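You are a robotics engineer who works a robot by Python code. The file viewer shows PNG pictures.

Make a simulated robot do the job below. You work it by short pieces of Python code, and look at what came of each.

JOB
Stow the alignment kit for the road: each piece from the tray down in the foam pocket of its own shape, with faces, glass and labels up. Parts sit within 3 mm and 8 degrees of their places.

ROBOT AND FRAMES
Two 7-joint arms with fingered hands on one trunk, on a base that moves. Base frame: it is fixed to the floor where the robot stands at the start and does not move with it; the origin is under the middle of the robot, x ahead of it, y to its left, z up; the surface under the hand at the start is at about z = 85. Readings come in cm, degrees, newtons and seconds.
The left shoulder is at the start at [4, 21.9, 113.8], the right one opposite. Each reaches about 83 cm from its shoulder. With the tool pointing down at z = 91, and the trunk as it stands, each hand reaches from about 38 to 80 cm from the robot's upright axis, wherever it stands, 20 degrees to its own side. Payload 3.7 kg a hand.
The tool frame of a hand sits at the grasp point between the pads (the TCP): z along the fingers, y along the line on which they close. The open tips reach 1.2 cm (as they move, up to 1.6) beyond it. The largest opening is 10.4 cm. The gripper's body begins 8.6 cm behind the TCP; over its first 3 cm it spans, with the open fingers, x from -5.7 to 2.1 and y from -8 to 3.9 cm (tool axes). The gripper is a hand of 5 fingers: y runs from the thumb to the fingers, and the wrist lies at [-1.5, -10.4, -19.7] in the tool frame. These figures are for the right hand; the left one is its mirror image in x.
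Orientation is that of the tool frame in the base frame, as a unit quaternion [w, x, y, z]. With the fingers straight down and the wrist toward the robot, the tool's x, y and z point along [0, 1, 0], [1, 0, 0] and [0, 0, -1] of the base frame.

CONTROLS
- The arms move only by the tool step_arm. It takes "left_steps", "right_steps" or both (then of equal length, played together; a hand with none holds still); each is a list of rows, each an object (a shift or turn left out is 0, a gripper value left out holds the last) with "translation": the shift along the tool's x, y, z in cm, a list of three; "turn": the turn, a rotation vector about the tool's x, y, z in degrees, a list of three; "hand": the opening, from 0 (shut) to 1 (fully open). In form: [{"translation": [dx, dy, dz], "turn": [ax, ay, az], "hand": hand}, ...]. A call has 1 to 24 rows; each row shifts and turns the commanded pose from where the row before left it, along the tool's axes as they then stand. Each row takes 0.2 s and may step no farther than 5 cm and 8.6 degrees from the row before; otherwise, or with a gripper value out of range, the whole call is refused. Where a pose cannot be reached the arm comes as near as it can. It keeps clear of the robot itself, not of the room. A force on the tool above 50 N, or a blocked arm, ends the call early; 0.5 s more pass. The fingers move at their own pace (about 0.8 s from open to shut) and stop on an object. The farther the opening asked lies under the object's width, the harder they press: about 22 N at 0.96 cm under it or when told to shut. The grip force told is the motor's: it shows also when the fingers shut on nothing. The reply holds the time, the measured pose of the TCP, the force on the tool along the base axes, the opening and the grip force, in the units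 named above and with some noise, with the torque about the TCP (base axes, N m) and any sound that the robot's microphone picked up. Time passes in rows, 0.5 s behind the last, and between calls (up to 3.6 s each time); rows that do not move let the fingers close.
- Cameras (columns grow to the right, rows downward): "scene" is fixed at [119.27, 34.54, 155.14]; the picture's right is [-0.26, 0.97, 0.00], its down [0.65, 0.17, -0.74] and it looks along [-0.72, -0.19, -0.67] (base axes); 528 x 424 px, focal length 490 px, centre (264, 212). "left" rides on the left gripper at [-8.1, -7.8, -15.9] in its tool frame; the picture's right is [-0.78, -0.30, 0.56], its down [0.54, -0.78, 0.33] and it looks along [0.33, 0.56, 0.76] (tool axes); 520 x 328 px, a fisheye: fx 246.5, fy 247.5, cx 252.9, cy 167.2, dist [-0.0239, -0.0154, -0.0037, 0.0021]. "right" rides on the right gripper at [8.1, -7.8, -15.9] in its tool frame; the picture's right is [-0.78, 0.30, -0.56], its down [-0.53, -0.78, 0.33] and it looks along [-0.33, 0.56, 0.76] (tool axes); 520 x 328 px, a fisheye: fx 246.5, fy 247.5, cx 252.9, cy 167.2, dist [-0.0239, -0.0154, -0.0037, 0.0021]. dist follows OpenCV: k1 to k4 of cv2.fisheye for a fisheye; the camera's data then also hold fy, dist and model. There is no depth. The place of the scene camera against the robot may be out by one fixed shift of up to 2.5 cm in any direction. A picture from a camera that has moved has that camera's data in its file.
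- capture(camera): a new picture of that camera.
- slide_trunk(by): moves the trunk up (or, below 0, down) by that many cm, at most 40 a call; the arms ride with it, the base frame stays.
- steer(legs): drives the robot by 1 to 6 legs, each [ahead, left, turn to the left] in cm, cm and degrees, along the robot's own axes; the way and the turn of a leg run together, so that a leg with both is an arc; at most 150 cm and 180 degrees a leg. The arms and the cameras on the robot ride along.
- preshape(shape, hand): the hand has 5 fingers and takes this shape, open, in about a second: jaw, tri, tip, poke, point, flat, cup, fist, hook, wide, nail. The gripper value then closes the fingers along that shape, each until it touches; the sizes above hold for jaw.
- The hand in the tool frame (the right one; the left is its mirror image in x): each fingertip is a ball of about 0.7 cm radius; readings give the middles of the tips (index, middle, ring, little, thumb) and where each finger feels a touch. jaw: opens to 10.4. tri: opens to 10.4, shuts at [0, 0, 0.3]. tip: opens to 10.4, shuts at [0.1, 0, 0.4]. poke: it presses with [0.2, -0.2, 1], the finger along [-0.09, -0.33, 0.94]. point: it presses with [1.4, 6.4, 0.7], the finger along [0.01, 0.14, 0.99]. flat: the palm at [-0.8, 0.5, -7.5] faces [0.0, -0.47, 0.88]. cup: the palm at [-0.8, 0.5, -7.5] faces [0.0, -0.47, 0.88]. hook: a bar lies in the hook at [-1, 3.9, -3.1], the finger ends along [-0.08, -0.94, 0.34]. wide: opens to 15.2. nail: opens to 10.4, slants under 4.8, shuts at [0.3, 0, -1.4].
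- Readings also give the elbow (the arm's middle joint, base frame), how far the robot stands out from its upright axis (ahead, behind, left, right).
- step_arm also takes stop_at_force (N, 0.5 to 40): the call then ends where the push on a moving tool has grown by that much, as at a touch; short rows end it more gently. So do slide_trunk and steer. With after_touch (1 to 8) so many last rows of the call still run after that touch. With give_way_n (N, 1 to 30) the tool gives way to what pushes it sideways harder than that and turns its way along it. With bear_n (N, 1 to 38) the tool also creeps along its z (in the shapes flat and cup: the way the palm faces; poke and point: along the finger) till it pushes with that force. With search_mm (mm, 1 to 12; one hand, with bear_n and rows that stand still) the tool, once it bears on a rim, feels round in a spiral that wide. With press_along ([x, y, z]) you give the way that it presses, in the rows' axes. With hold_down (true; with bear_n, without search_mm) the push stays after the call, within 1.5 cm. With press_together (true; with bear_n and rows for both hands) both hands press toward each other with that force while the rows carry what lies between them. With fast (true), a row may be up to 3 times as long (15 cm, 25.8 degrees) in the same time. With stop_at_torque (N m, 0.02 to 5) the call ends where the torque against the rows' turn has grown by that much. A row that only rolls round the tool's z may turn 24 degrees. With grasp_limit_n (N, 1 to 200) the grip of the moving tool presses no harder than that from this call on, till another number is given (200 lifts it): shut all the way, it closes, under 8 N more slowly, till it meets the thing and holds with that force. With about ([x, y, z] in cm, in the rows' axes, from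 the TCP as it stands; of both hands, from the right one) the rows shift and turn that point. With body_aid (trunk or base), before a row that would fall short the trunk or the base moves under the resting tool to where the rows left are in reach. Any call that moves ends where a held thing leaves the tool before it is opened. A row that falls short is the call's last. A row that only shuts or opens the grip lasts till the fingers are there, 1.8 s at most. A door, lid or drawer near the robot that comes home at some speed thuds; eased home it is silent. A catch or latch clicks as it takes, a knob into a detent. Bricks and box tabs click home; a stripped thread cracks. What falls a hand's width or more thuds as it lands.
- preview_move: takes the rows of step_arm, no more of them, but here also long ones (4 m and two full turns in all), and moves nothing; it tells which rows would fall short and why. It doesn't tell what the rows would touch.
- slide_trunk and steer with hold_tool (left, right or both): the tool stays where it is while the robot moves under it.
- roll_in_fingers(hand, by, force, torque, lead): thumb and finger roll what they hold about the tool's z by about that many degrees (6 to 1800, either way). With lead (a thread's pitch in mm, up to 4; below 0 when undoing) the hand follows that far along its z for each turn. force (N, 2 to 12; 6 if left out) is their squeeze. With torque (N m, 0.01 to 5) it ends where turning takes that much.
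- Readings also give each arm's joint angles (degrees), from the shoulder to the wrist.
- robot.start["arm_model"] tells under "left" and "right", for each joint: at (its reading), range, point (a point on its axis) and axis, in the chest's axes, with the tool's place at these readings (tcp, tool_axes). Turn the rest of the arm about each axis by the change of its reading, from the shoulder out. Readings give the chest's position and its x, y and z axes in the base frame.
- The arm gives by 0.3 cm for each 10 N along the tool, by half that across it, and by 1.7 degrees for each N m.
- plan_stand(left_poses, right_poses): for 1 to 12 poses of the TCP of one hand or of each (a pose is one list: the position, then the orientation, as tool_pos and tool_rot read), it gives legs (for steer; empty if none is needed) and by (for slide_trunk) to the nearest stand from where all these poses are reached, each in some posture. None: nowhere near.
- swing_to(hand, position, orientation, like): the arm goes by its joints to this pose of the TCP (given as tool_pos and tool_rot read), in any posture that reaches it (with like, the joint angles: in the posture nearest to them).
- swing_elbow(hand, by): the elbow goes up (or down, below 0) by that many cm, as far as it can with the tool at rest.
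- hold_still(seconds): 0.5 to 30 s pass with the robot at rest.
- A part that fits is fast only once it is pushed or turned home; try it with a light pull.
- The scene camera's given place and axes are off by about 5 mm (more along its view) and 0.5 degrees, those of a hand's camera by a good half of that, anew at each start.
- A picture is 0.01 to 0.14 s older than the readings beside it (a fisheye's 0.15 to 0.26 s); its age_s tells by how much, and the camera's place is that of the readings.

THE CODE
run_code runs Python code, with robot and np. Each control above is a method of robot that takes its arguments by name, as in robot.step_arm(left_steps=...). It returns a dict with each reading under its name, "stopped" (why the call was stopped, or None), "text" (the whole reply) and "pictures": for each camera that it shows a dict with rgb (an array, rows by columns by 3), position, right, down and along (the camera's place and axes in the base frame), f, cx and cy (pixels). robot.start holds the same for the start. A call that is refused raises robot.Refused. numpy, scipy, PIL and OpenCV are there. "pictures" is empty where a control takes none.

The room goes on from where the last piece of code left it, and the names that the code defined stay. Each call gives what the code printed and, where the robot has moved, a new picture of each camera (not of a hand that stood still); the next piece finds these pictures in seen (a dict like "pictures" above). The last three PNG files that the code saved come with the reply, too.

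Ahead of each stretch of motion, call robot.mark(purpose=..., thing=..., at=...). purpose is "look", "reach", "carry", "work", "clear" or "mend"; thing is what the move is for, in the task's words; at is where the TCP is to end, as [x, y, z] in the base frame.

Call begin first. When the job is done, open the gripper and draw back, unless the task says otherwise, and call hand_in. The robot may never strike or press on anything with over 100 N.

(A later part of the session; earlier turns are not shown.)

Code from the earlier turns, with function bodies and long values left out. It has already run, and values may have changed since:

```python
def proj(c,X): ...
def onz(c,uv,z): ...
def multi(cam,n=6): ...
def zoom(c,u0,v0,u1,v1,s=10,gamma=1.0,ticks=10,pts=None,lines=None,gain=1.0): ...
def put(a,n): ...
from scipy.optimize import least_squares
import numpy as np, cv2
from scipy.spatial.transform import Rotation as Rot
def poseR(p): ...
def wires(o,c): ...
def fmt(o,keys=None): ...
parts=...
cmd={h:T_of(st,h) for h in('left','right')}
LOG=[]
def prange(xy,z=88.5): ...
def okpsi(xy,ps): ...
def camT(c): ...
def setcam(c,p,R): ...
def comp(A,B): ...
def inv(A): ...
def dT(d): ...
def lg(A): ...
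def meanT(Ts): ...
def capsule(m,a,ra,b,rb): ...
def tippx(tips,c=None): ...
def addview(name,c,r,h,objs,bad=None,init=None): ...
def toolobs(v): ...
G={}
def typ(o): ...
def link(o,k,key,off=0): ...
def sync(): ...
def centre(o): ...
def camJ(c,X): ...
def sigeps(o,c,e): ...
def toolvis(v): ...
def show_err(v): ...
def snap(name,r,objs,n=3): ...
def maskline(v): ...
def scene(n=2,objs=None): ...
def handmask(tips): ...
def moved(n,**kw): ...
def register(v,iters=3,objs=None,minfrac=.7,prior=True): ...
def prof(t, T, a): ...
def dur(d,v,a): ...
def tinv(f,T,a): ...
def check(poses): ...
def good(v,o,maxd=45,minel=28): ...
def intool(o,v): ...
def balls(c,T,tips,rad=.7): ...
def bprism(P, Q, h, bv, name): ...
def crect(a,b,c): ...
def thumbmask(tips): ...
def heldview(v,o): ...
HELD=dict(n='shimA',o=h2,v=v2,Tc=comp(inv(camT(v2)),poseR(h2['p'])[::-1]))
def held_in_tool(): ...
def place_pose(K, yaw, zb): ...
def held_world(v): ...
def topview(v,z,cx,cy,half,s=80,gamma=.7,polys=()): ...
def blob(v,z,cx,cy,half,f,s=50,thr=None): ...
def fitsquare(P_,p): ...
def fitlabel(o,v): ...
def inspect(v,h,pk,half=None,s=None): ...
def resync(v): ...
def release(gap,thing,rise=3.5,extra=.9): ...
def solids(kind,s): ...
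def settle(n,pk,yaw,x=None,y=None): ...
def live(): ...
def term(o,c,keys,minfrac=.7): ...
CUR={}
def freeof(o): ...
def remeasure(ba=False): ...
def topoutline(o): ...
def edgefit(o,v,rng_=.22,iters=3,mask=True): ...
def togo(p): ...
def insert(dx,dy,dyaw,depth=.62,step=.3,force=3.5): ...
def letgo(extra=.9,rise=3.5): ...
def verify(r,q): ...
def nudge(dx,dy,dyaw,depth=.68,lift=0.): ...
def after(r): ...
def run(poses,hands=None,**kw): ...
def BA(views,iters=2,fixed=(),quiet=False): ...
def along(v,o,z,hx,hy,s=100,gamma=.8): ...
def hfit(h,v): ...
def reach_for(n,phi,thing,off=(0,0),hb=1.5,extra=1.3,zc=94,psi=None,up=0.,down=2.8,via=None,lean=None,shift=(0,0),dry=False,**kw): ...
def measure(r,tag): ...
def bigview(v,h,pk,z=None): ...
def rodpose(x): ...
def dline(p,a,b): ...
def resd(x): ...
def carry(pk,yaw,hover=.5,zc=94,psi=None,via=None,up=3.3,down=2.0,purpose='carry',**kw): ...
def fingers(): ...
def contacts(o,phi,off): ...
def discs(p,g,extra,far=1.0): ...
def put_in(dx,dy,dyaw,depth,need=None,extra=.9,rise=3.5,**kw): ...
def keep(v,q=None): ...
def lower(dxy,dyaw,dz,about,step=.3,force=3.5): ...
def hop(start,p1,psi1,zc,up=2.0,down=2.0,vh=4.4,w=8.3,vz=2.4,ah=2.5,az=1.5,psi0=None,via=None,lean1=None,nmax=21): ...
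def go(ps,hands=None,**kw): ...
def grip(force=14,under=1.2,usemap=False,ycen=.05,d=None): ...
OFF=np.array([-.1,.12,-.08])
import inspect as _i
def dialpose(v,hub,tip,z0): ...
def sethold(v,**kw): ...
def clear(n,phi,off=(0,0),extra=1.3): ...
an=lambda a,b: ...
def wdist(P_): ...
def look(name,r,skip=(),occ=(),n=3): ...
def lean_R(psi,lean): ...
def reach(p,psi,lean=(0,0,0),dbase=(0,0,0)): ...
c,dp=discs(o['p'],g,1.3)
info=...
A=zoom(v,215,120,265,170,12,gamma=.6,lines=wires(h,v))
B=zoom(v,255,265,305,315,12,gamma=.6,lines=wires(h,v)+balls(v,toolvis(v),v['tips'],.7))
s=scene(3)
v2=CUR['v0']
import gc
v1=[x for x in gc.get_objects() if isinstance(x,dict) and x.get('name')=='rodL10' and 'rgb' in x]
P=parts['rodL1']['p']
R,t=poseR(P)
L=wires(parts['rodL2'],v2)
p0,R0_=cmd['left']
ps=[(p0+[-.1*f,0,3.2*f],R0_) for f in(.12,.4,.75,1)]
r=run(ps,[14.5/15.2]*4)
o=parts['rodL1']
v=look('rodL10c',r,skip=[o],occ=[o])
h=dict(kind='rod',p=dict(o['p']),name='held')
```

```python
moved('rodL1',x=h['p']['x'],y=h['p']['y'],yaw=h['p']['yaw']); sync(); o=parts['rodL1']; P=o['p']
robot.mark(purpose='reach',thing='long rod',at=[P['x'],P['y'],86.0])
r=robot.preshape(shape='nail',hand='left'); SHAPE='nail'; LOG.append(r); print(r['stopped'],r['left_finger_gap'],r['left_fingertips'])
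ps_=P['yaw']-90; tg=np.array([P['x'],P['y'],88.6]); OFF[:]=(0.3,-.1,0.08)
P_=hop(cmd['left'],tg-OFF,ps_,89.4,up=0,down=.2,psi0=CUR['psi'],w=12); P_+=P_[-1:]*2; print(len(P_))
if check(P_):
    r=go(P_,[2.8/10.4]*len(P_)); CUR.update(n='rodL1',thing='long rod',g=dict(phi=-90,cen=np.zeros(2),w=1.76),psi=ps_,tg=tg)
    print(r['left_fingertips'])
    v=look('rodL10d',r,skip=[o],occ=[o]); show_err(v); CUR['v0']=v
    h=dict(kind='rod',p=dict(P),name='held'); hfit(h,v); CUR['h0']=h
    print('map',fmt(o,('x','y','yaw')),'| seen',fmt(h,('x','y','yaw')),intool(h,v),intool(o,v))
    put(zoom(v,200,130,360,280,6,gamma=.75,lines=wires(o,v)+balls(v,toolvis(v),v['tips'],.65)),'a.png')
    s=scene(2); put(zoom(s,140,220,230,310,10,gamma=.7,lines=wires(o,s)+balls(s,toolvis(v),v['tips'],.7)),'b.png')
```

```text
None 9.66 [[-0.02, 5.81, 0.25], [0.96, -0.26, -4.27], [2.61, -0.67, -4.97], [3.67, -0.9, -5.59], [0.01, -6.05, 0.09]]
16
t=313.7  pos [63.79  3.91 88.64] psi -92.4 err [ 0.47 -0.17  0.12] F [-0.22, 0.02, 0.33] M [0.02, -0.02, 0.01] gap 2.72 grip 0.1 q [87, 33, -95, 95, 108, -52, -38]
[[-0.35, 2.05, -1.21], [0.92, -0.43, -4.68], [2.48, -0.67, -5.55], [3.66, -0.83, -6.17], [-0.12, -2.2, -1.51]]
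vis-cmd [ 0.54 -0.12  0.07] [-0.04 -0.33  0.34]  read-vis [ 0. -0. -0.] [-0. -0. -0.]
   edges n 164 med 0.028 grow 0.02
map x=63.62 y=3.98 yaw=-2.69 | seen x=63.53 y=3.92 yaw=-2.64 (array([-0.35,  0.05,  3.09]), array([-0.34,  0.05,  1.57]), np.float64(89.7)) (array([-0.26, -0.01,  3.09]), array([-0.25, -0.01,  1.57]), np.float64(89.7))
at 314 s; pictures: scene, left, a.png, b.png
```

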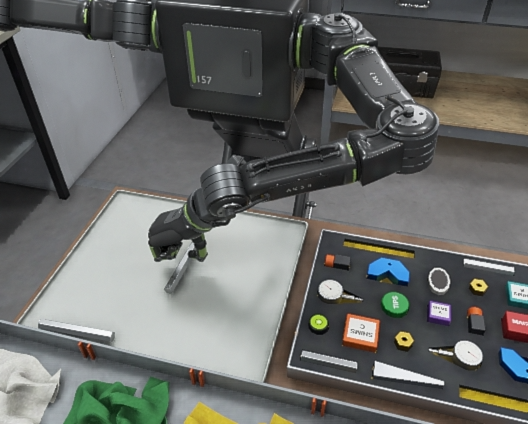

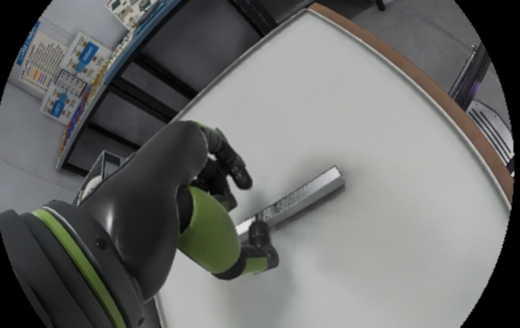

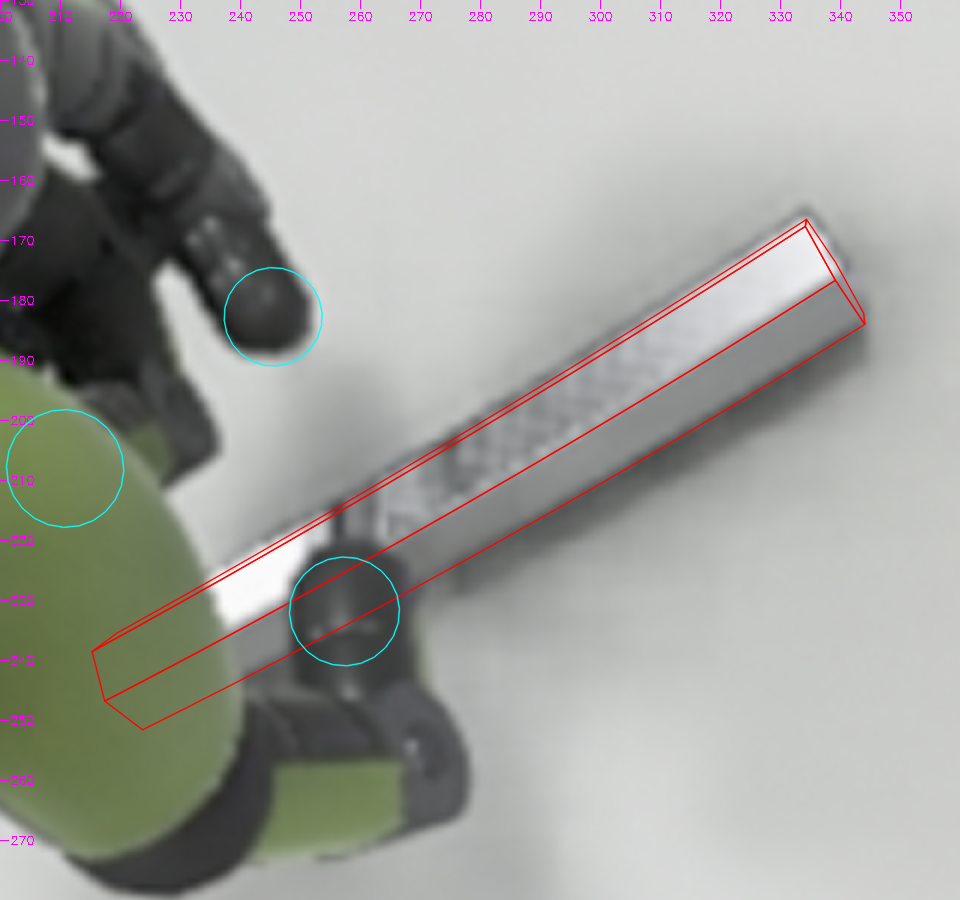

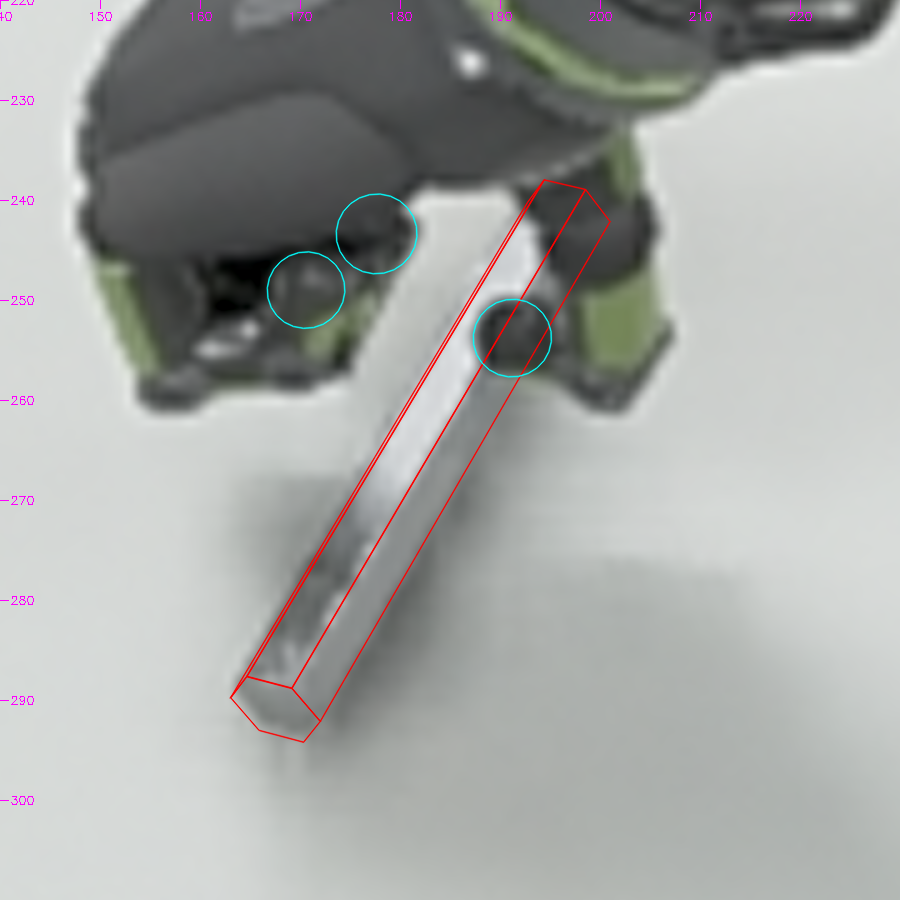

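```python
p0,R0_=cmd['left']; d=np.array([-.04,-.04,-3.15])
ps=[(p0+d*[1,1,f],R0_) for f in(.15,.4,.65,.88,1,1,1)]
r=run(ps,stop_at_force=3); print(r['left_fingertips'])
o=parts['rodL1']; v=look('rodL10e',r,skip=[o],occ=[o]); show_err(v); CUR['v0']=v
h=dict(kind='rod',p=dict(o['p']),name='held'); hfit(h,v); CUR['h0']=h
print('map',fmt(o,('x','y','yaw')),'| seen',fmt(h,('x','y','yaw')),intool(h,v),intool(o,v))
put(zoom(v,200,120,360,280,6,gamma=.75,lines=wires(o,v)+balls(v,toolvis(v),v['tips'],.65)),'a.png')
s=scene(2); put(zoom(s,140,230,230,310,10,gamma=.7,lines=wires(o,s)),'b.png')
```

```text
t=315.8  pos [63.73  3.76 85.42] psi -92.3 err [ 0.45 -0.28  0.05] F [-0.01, -0.12, -0.3] M [0.01, 0.01, -0.04] gap 2.72 grip 0.1 q [85, 32, -98, 94, 108, -49, -40]
[[-0.35, 2.05, -1.21], [0.92, -0.43, -4.68], [2.48, -0.67, -5.55], [3.66, -0.83, -6.17], [-0.12, -2.2, -1.51]]
vis-cmd [ 0.57 -0.19  0.05] [ 0.01 -0.36  0.39]  read-vis [ 0. -0.  0.] [-0. -0.  0.]
   edges n 156 med 0.026 grow 0.03
map x=63.62 y=3.98 yaw=-2.69 | seen x=63.48 y=3.88 yaw=-2.76 (array([-0.38, -0.01, -0.08]), array([-0.37, -0.01, -1.6 ]), np.float64(89.5)) (array([-0.24, -0.12, -0.08]), array([-0.23, -0.12, -1.6 ]), np.float64(89.6))
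at 316 s; pictures: scene, left, a.png, b.png
```

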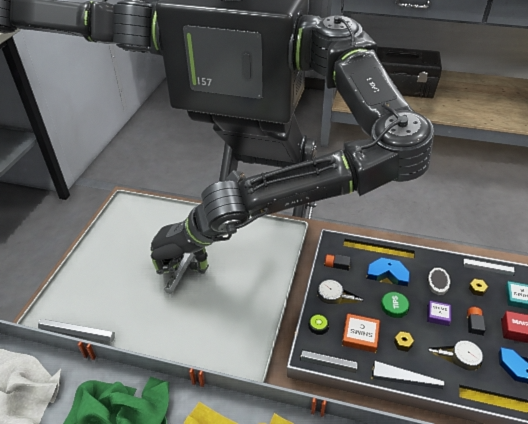

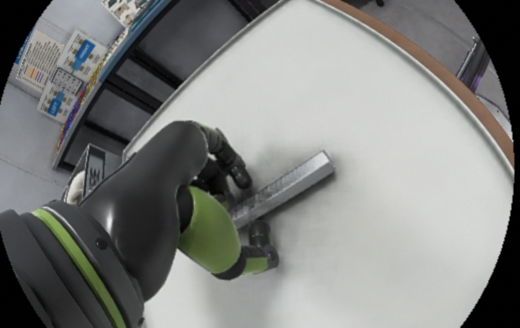

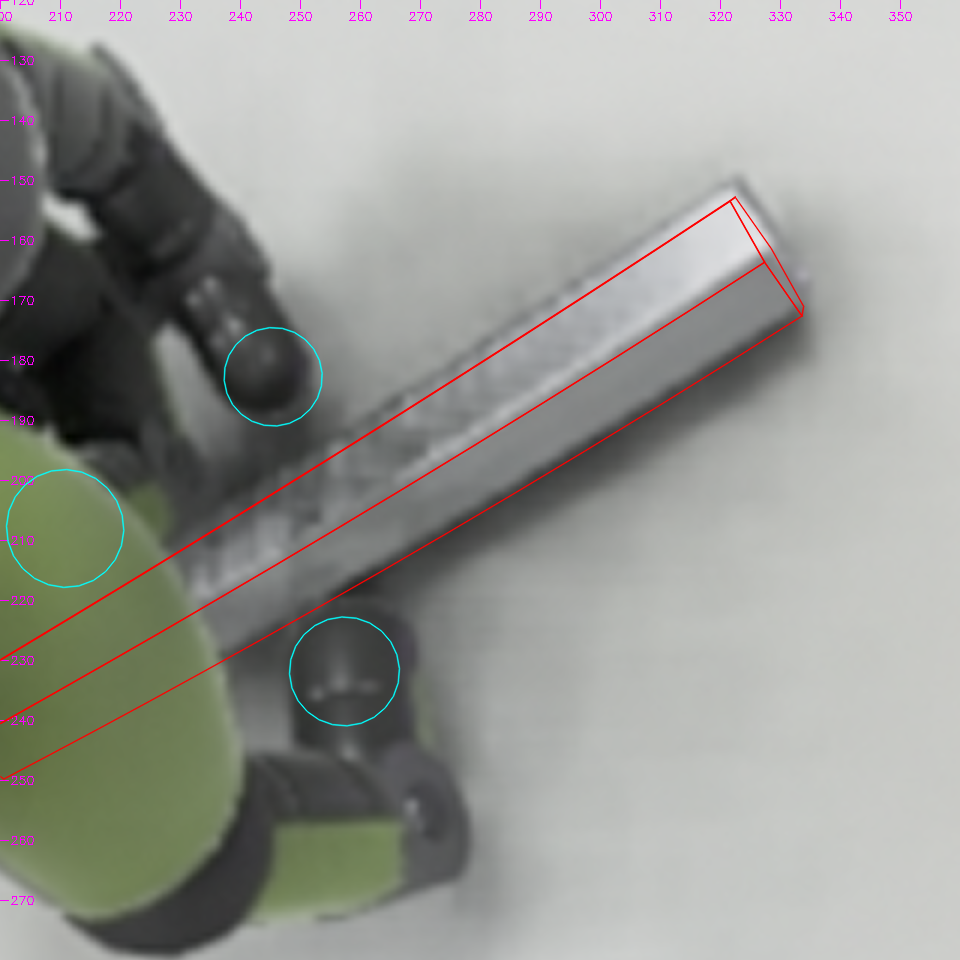

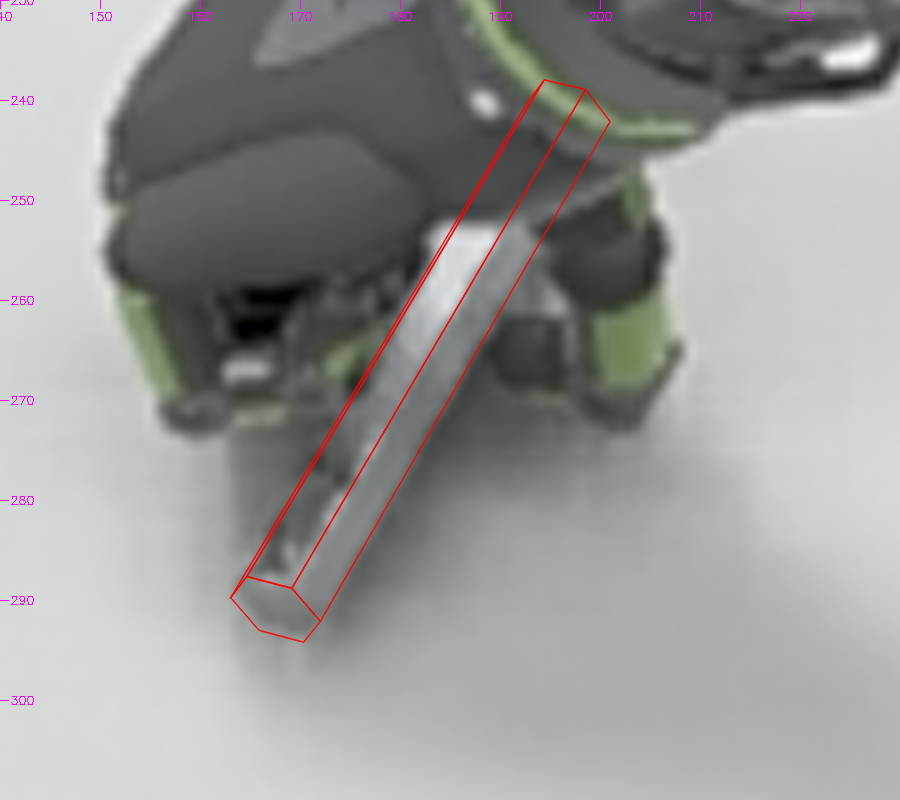

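```python
z0=dict(translation=[0,0,0])
r=robot.step_arm(left_steps=[dict(z0) for _ in range(5)]+[dict(hand=0.)],bear_n=3,grasp_limit_n=5); LOG.append(r)
print(r['text'][:760])
o=parts['rodL1']; v=look('rodL11',r,skip=[o],occ=[o]); CUR['v1']=v
h=dict(kind='rod',p=dict(CUR['h0']['p']),name='held'); hfit(h,v)
print('seen',fmt(h,('x','y','yaw')),intool(h,v))
put(zoom(v,200,120,360,280,6,gamma=.75,lines=wires(h,v)+balls(v,toolvis(v),v['tips'],.65)),'a.png')
s=scene(2); put(zoom(s,140,230,230,310,10,gamma=.7,lines=wires(o,s)),'b.png')
```

```text
t: 318.6
left_tool_pos: [63.74, 3.89, 84.89]
left_tool_rot: [0.001, 1.0, -0.019, 0.003]
left_wrist_force: [1.0, 1.2, 2.8]
left_mean force: [0.01, 0.18, 1.41]
left_moment: [-0.01, 0.0, 0.02]
left_finger_gap: 1.4
left_gripper_force: 4.7
left_shape: nail
left_fingertips: [[-0.41, 1.28, -1.4], [0.85, -0.27, -5.51], [2.52, -0.66, -6.24], [3.62, -0.73, -6.78], [-0.3, -1.64, -1.47]]
left_touch: [[-0.49, 1.18, -1.24], -, -, -, [-0.26, -0.9, -1.46]]
left_joint angles: [84.3, 32.0, -98.0, 93.7, 107.5, -48.2, -40.5]
left_elbow: [50.66, 39.07, 110.2]
right_tool_pos: [62.29, -43.21, 111.99]
right_tool_rot: [-0.001, 0.707, 0.707, 0.001]
right_wrist_force: [-0.7, 0.5, -0.5]
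right_mean force: [-0.17, 0.08, 0.07]
right_moment: [0.02, 0.01, 0.03]
right_finger_gap: 10.
   edges n 152 med 0.031 grow 0.04
seen x=63.38 y=3.96 yaw=-3.09 (array([-0.45, -0.01, -0.65]), array([-0.44, -0.  , -2.17]), np.float64(89.1))
at 319 s; pictures: scene, left, a.png, b.png
```

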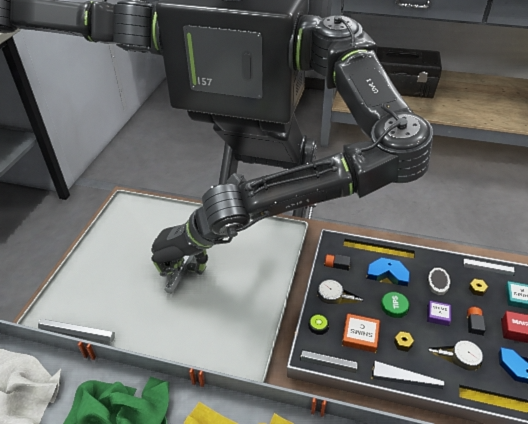

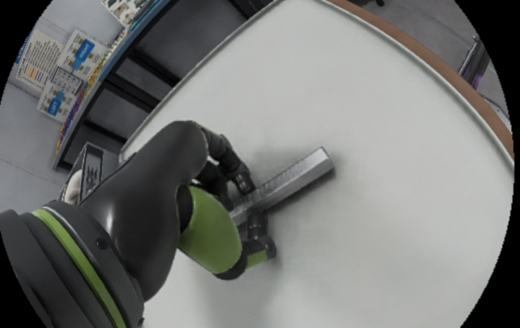

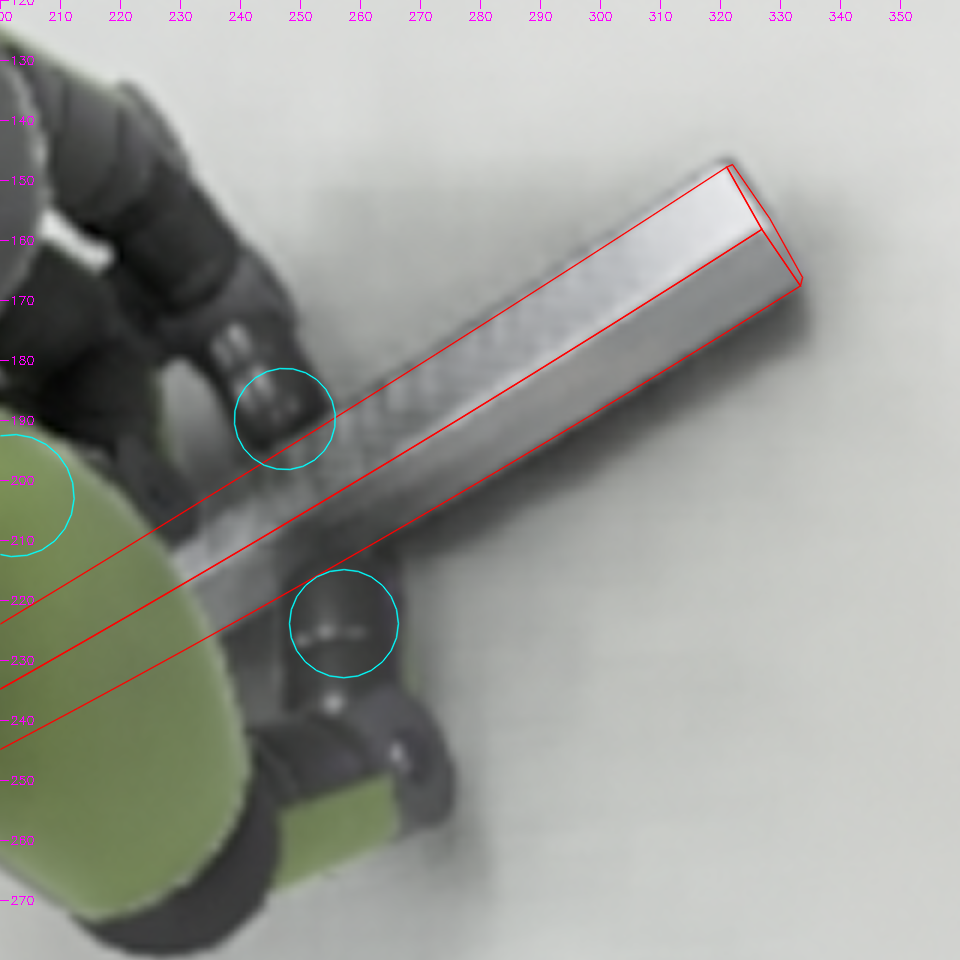

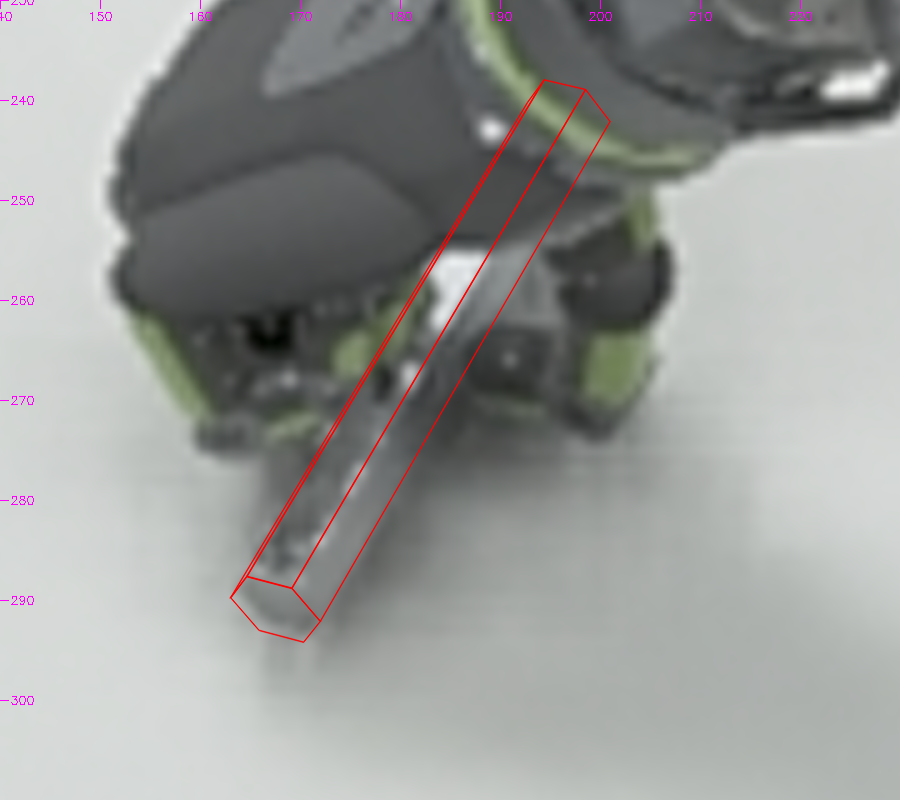

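```python
p0,R0_=cmd['left']; cmd['left']=(np.array([p0[0],p0[1],84.78]),R0_); p0=cmd['left'][0]
H1=dict(h); H1['p']=dict(h['p']); CUR['gap']=1.4
HELD.update(n='rodL1',o=h,v=v,Tc=comp(inv(camT(v)),poseR(h['p'])[::-1]))
robot.mark(purpose='carry',thing='long rod',at=[77.2,59.4,87.0])
r=run([(p0+[0,0,z],R0_) for z in(.8,1.6,1.6,1.6)])
v=look('rodL1up',r,skip=[o],occ=[o]); hh=held_world(v); print(fmt(hh,('x','y','z','yaw')))
put(zoom(v,200,120,360,280,6,gamma=.75,lines=wires(hh,v)),'a.png')
s=scene(2); put(zoom(s,140,225,230,305,10,gamma=.7,lines=wires(hh,s)),'b.png'); VU=v
```

```text
t=319.6  pos [63.69  3.88 86.05] psi -92.3 err [ 0.41 -0.16 -0.33] F [-0.21, 0.12, -1.98] M [0.01, 0.0, -0.05] gap 1.1 grip 4.7 q [86, 32, -97, 95, 108, -50, -40]
    tips [[-0.31, 1.21, -1.38], [0.9, -0.3, -5.76], [-0.19, -1.55, -1.45]] touch [[-0.3, 0.73, -1.4], None, None, None, [-0.3, -1.01, -1.18]]
x=63.36 y=3.94 z=86.79 yaw=-3.20
at 320 s; pictures: scene, left, a.png, b.png
```

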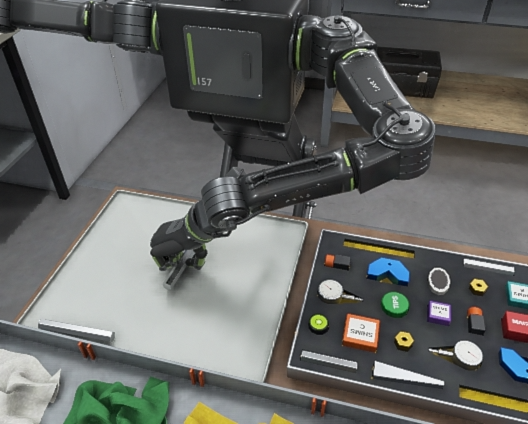

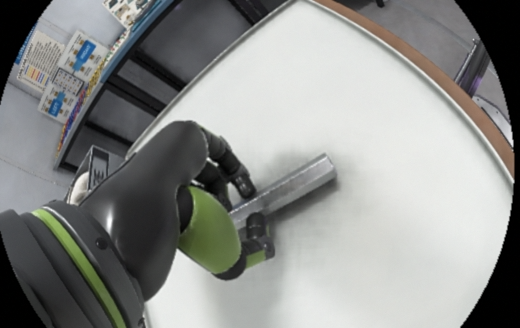

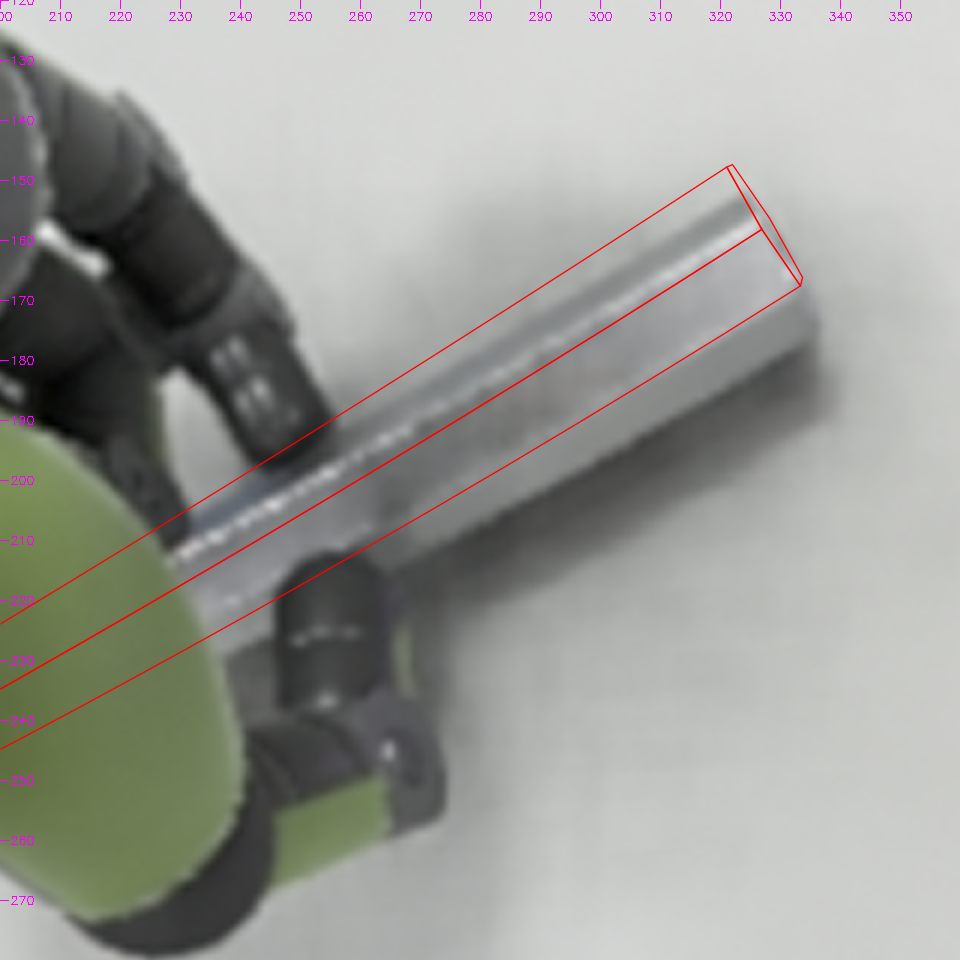

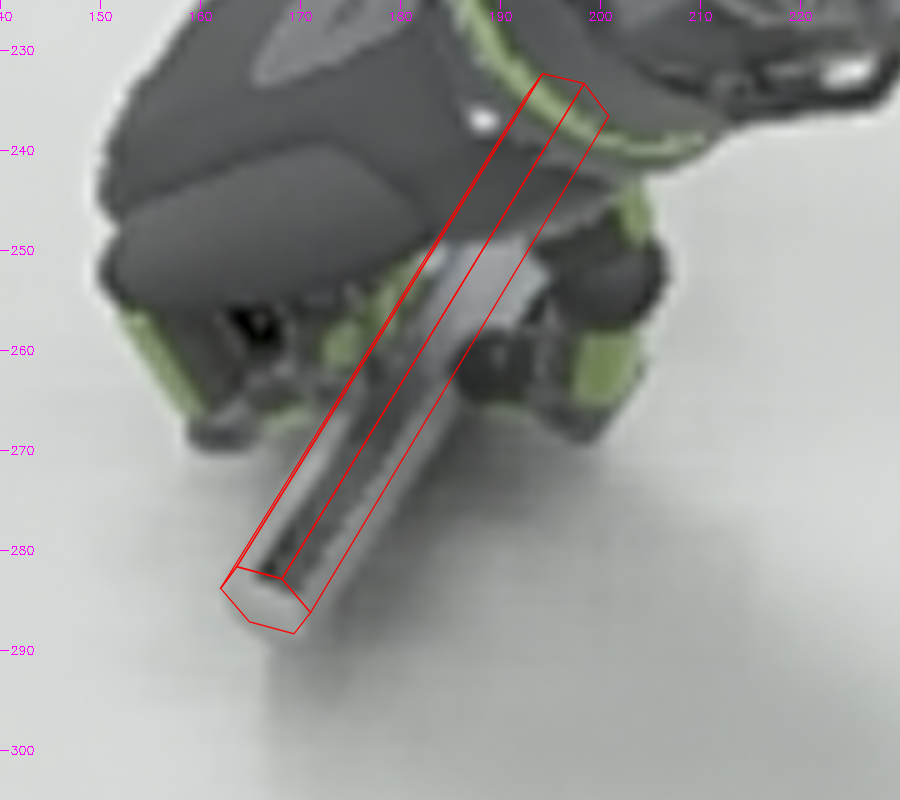

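```python
r=robot.capture(camera='left'); print([k for k in r.keys()][:14], r.get('t'), r.get('left_finger_gap'), r.get('left_touch'))
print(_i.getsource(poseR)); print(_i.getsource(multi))
c,_=multi('left',3); v=addview('rodL1up2',c,LOG[-1],'left',[])
put(np.hstack([zoom(VU,225,140,345,250,6,gamma=.75),zoom(v,225,140,345,250,6,gamma=.75)]),'a.png'); VU2=v
```

```text
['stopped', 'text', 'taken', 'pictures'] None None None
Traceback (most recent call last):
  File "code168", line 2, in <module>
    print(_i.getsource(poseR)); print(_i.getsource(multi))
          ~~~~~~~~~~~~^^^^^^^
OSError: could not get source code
at 320 s; pictures: none, as the robot has not moved
```

```python
print(r['text'][:300], r['taken'])
c,_=multi('left',3); v=addview('rodL1up2',c,LOG[-1],'left',[])
put(np.hstack([zoom(VU,225,140,345,250,6,gamma=.75),zoom(v,225,140,345,250,6,gamma=.75)]),'a.png'); VU2=v
print(poseR(dict(x=0,y=0,z=0,yaw=90,rx=30,ry=0))[0].round(2))
```

```text
taken 
[[ 0.   -1.    0.  ]
 [ 0.87  0.   -0.5 ]
 [ 0.5   0.    0.87]]
at 320 s; pictures: a.png
```

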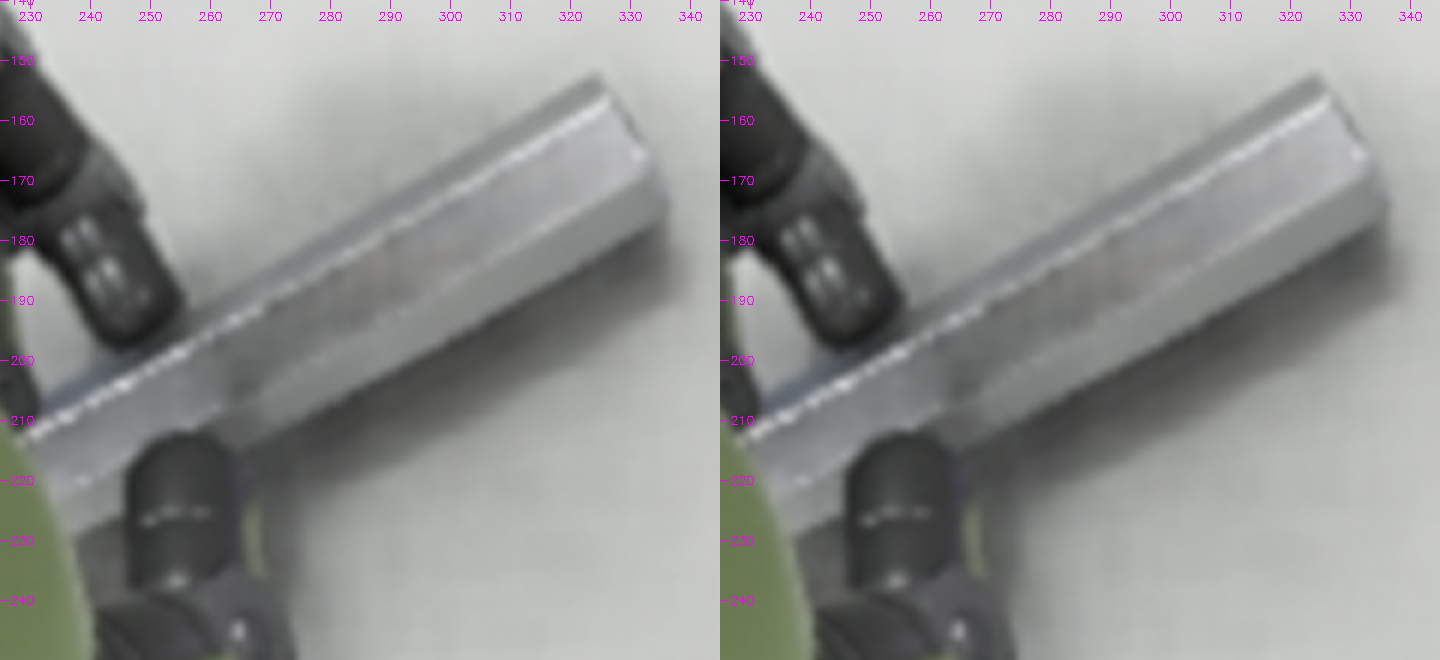

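```python
LR=12.95
def rodpts(x):
    # x: centre xyz, yaw, pitch (local +x end up), roll; returns (2,6,3) vertices
    R=Rot.from_euler('ZYX',[x[3],-x[4],x[5]],degrees=True).as_matrix(); a=np.radians(np.arange(6)*60)
    return np.array([np.c_[np.full(6,e*LR/2),.878*np.cos(a),.878*np.sin(a)] for e in(-1,1)])@R.T+x[:3]
def rodwires(x,v):
    V=rodpts(x); t=np.linspace(0,1,20)[:,None]; L=[]
    c=np.array(x[:3]); ax=(V[1,0]-V[0,0])/LR; d=v['position']-c; d-=ax*(d@ax)
    for i in range(6):
        n=V[0,i]-V[0].mean(0)
        if n@d/np.linalg.norm(d)>-.45: L.append(proj(v,V[0,i]+t*(V[1,i]-V[0,i])))
    for e in(0,1): L.append(proj(v,V[e][[0,1,2,3,4,5,0]]))
    return L
v=VU2; T=toolvis(v); print(np.round(T[0],2))
x0=np.r_[T[0]+T[1]@np.array([-.45,-.14,-1.0]),-3,0,-30]
V=rodpts(x0); print(np.round(proj(v,V[0]),1))
s=scene(4); SU=s
put(zoom(s,155,262,195,298,24,gamma=.7),'b.png')
put(zoom(v,215,140,345,250,8,gamma=.75,lines=rodwires(x0,v)),'a.png')
```

```text
[63.81  3.91 86.15]
[[337.  171.4]
 [333.4 167.2]
 [326.4 155.8]
 [323.5 149.6]
 [327.5 154.4]
 [334.  164.9]]
at 320 s; pictures: b.png, a.png
```

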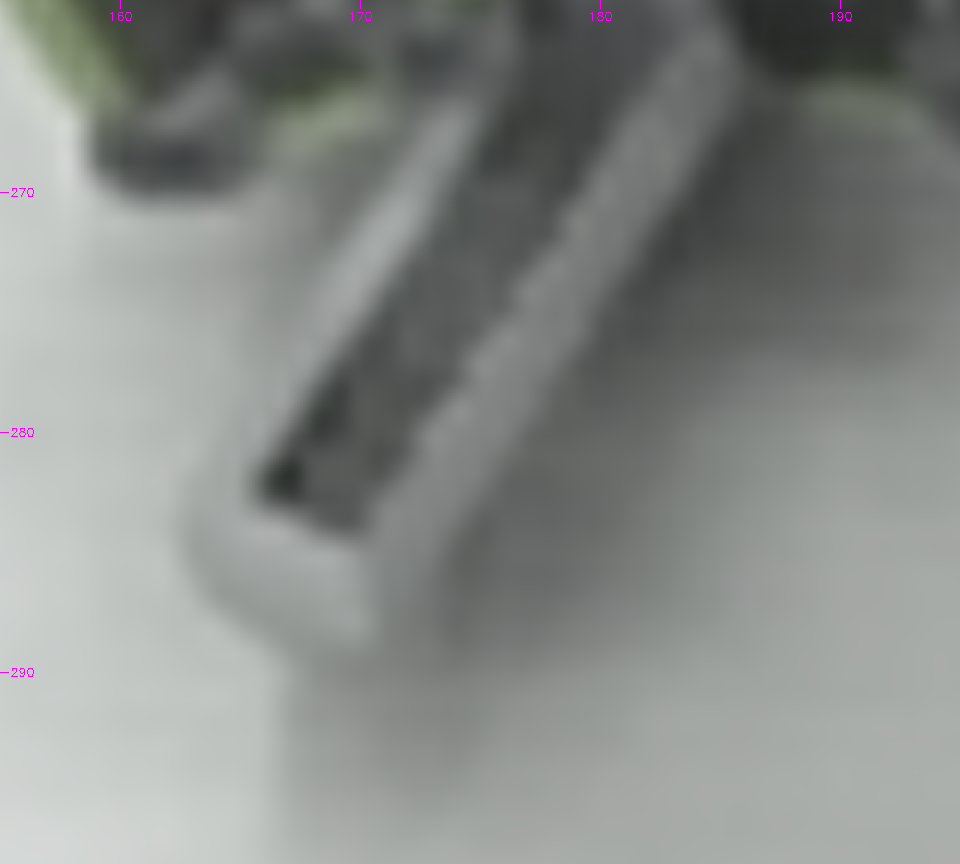

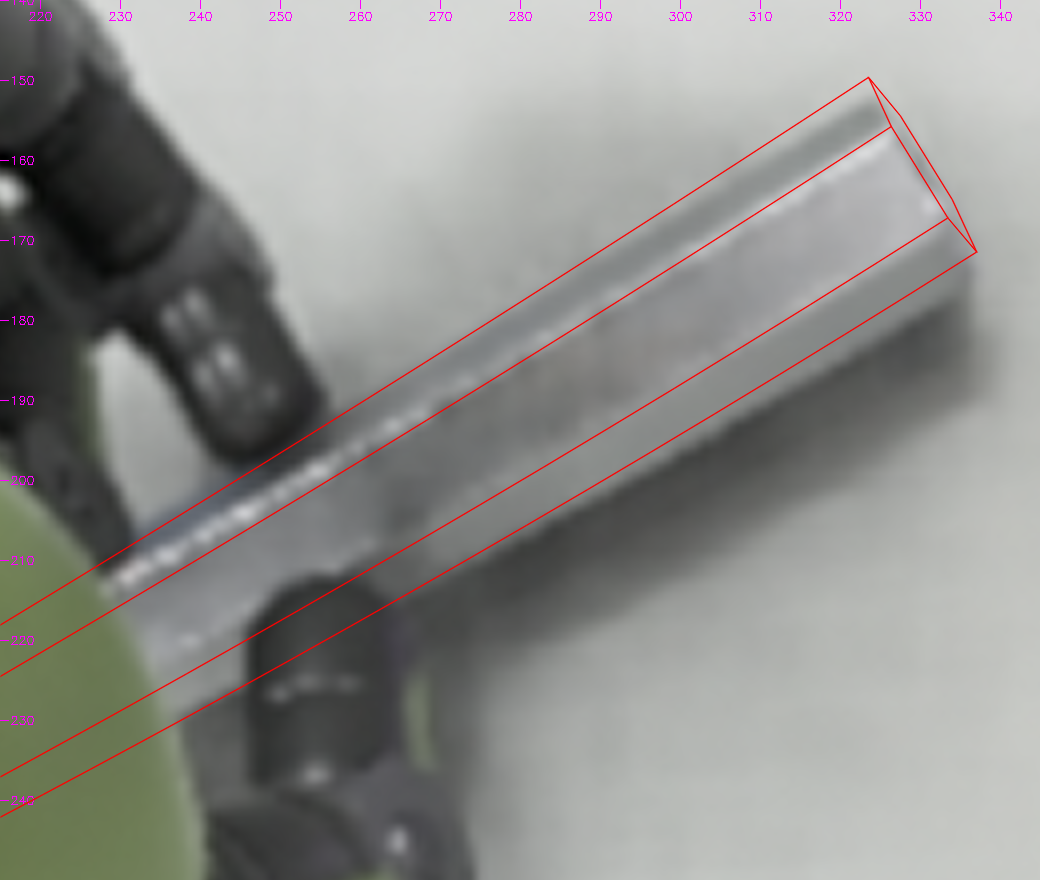

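```python
def linedist(v,P0,P1,uv):
    t=np.linspace(0,1,60)[:,None]; q=proj(v,P0+t*(P1-P0)); uv=np.array(uv); i=np.clip(np.linalg.norm(q-uv,axis=1).argmin(),0,58); e=q[i+1]-q[i]; e/=np.linalg.norm(e); return e[0]*(uv-q[i])[1]-e[1]*(uv-q[i])[0]
def rodfit(x0,lines,ends,pinch=None,prior=None):
    def f(x):
        V=rodpts(x); R_=[]
        for v,i,uv,sd in lines: R_.append(linedist(v,V[0,i],V[1,i],uv)/sd)
        for v,e,i,uv,sd in ends: R_+=list((proj(v,V[e,i][None])[0]-uv)/sd)
        if pinch: T,y,sd=pinch; R_.append(((T[1].T@(x[:3]-T[0]))[1]-y)/sd)
        if prior: R_+=list((x-prior[0])/prior[1])
        return np.array(R_)
    q=least_squares(f,x0); print('res',np.round(q.fun,1),'sd',np.round(np.sqrt(np.diag(np.linalg.inv(q.jac.T@q.jac))),2)); return q.x
v=VU2; s=SU
lines=[(v,3,(231.25,206.9),.4),(v,3,(323.75,152.5),.4),(v,2,(230,212.1),.5),(v,2,(325.6,157.5),.5),(v,1,(238.75,220.3),.6),(v,1,(332,168.4),.6),(v,0,(238.1,229.4),.4),(v,0,(335.6,177.1),.4)]
ends=[(v,0,3,(324.3,152.3),.6),(v,0,1,(333,167.5),.6),(v,0,0,(336.6,176.5),.8),(s,1,2,(165.5,282.5),.6),(s,1,1,(170.3,284.2),.6)]
x=rodfit(x0,lines,ends,pinch=(T,-.14,.15)); print(np.round(x,2),'in tool',np.round(T[1].T@(x[:3]-T[0]),2),'lowest',rodpts(x)[...,2].min(1).round(2))
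put(zoom(s,155,242,205,298,16,gamma=.7,lines=rodwires(x,s)),'b.png')
put(zoom(v,215,140,345,250,8,gamma=.75,lines=rodwires(x,v)+balls(v,T,v['tips'],.65)),'a.png'); XU=x
```

```text
res [ 0.9  1.   0.1 -1.2  0.7  0.7 -0.9 -1.6  0.8  0.1 -0.9  1.9  0.9 -1.4
 -0.1 -1.  -0.7 -0.1 -1.3] sd [0.04 0.06 0.11 0.61 1.2  1.46]
[ 6.340e+01  4.270e+00  8.753e+01 -5.010e+00  6.000e-02 -1.712e+01] in tool [-0.42 -0.34 -1.39] lowest [86.67 86.68]
at 320 s; pictures: b.png, a.png
```

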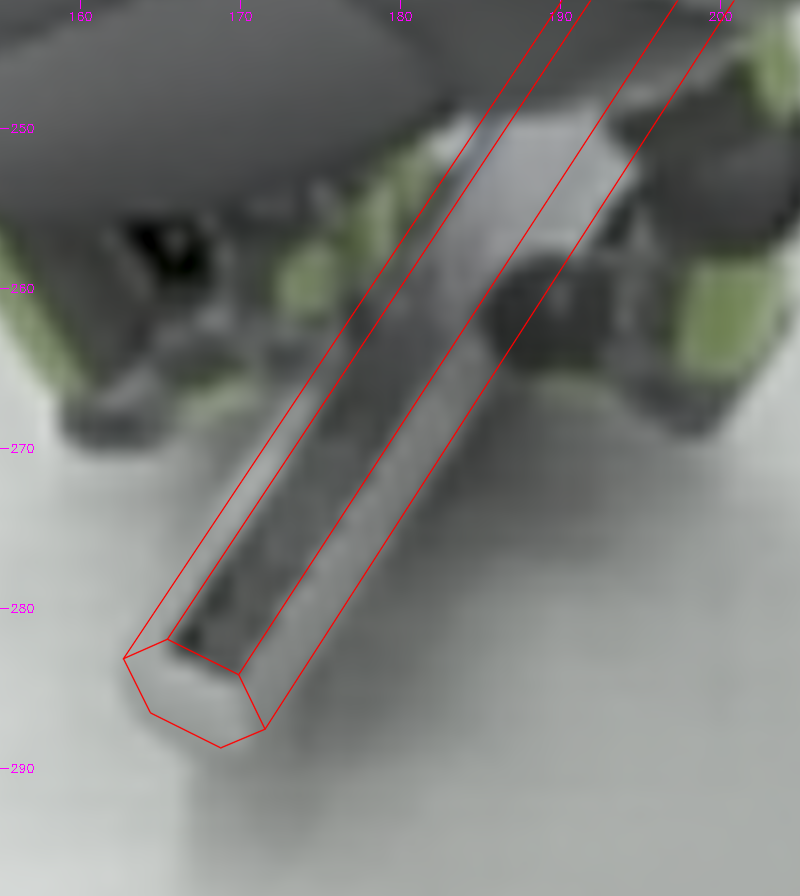

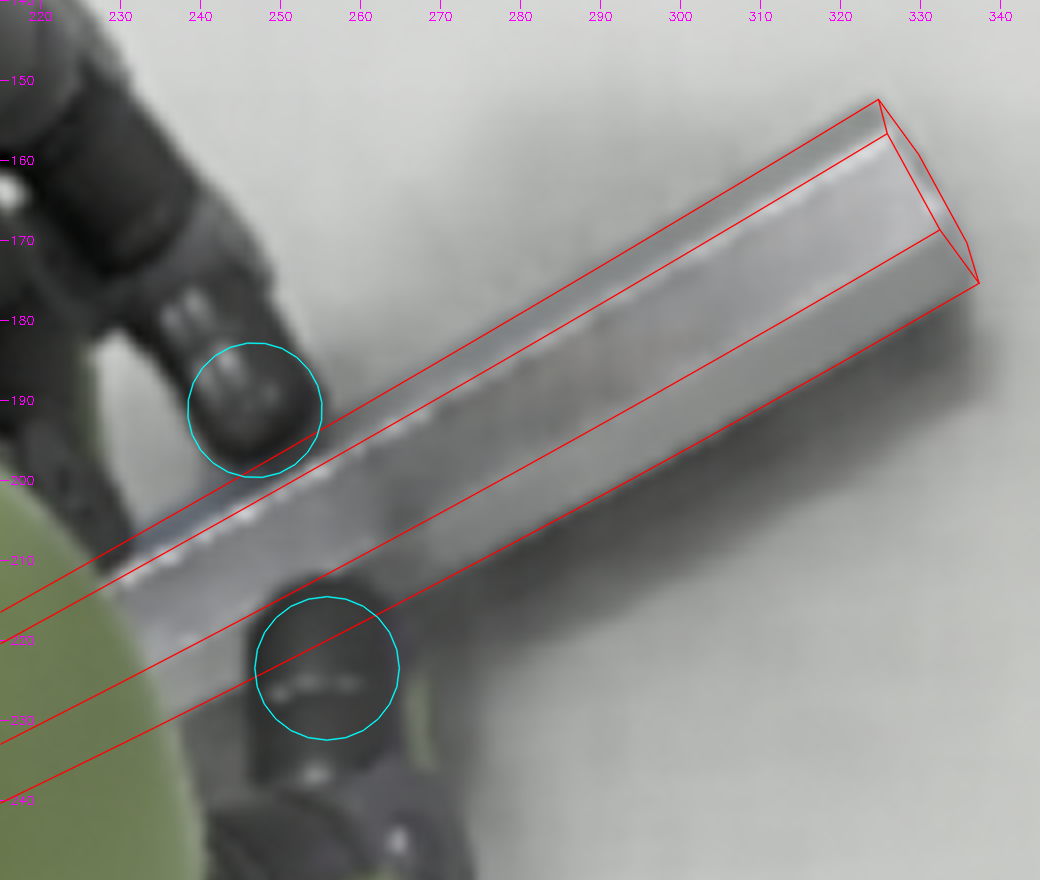

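```python
r=robot.hold_still(seconds=3); LOG.append(r)
print(r['t'],r['left_tool_pos'],r['left_finger_gap'],r['left_gripper_force'],r['left_touch'],r.get('left_mean force'),r['left_moment'])
c,_=multi('left',3); v=addview('rodL1up3',c,r,'left',[]); VU3=v
put(np.hstack([zoom(VU2,225,140,345,250,6,gamma=.75,lines=rodwires(XU,VU2)),zoom(v,225,140,345,250,6,gamma=.75,lines=rodwires(XU,VU2))]),'a.png')
```

```text
322.6 [63.69, 3.88, 86.05] 1.08 4.7 [[-0.33, 0.69, -1.41], None, None, None, [-0.31, -1.03, -1.17]] [-0.07, 0.09, -2.16] [0.0, -0.02, 0.02]
at 323 s; pictures: scene, a.png
```

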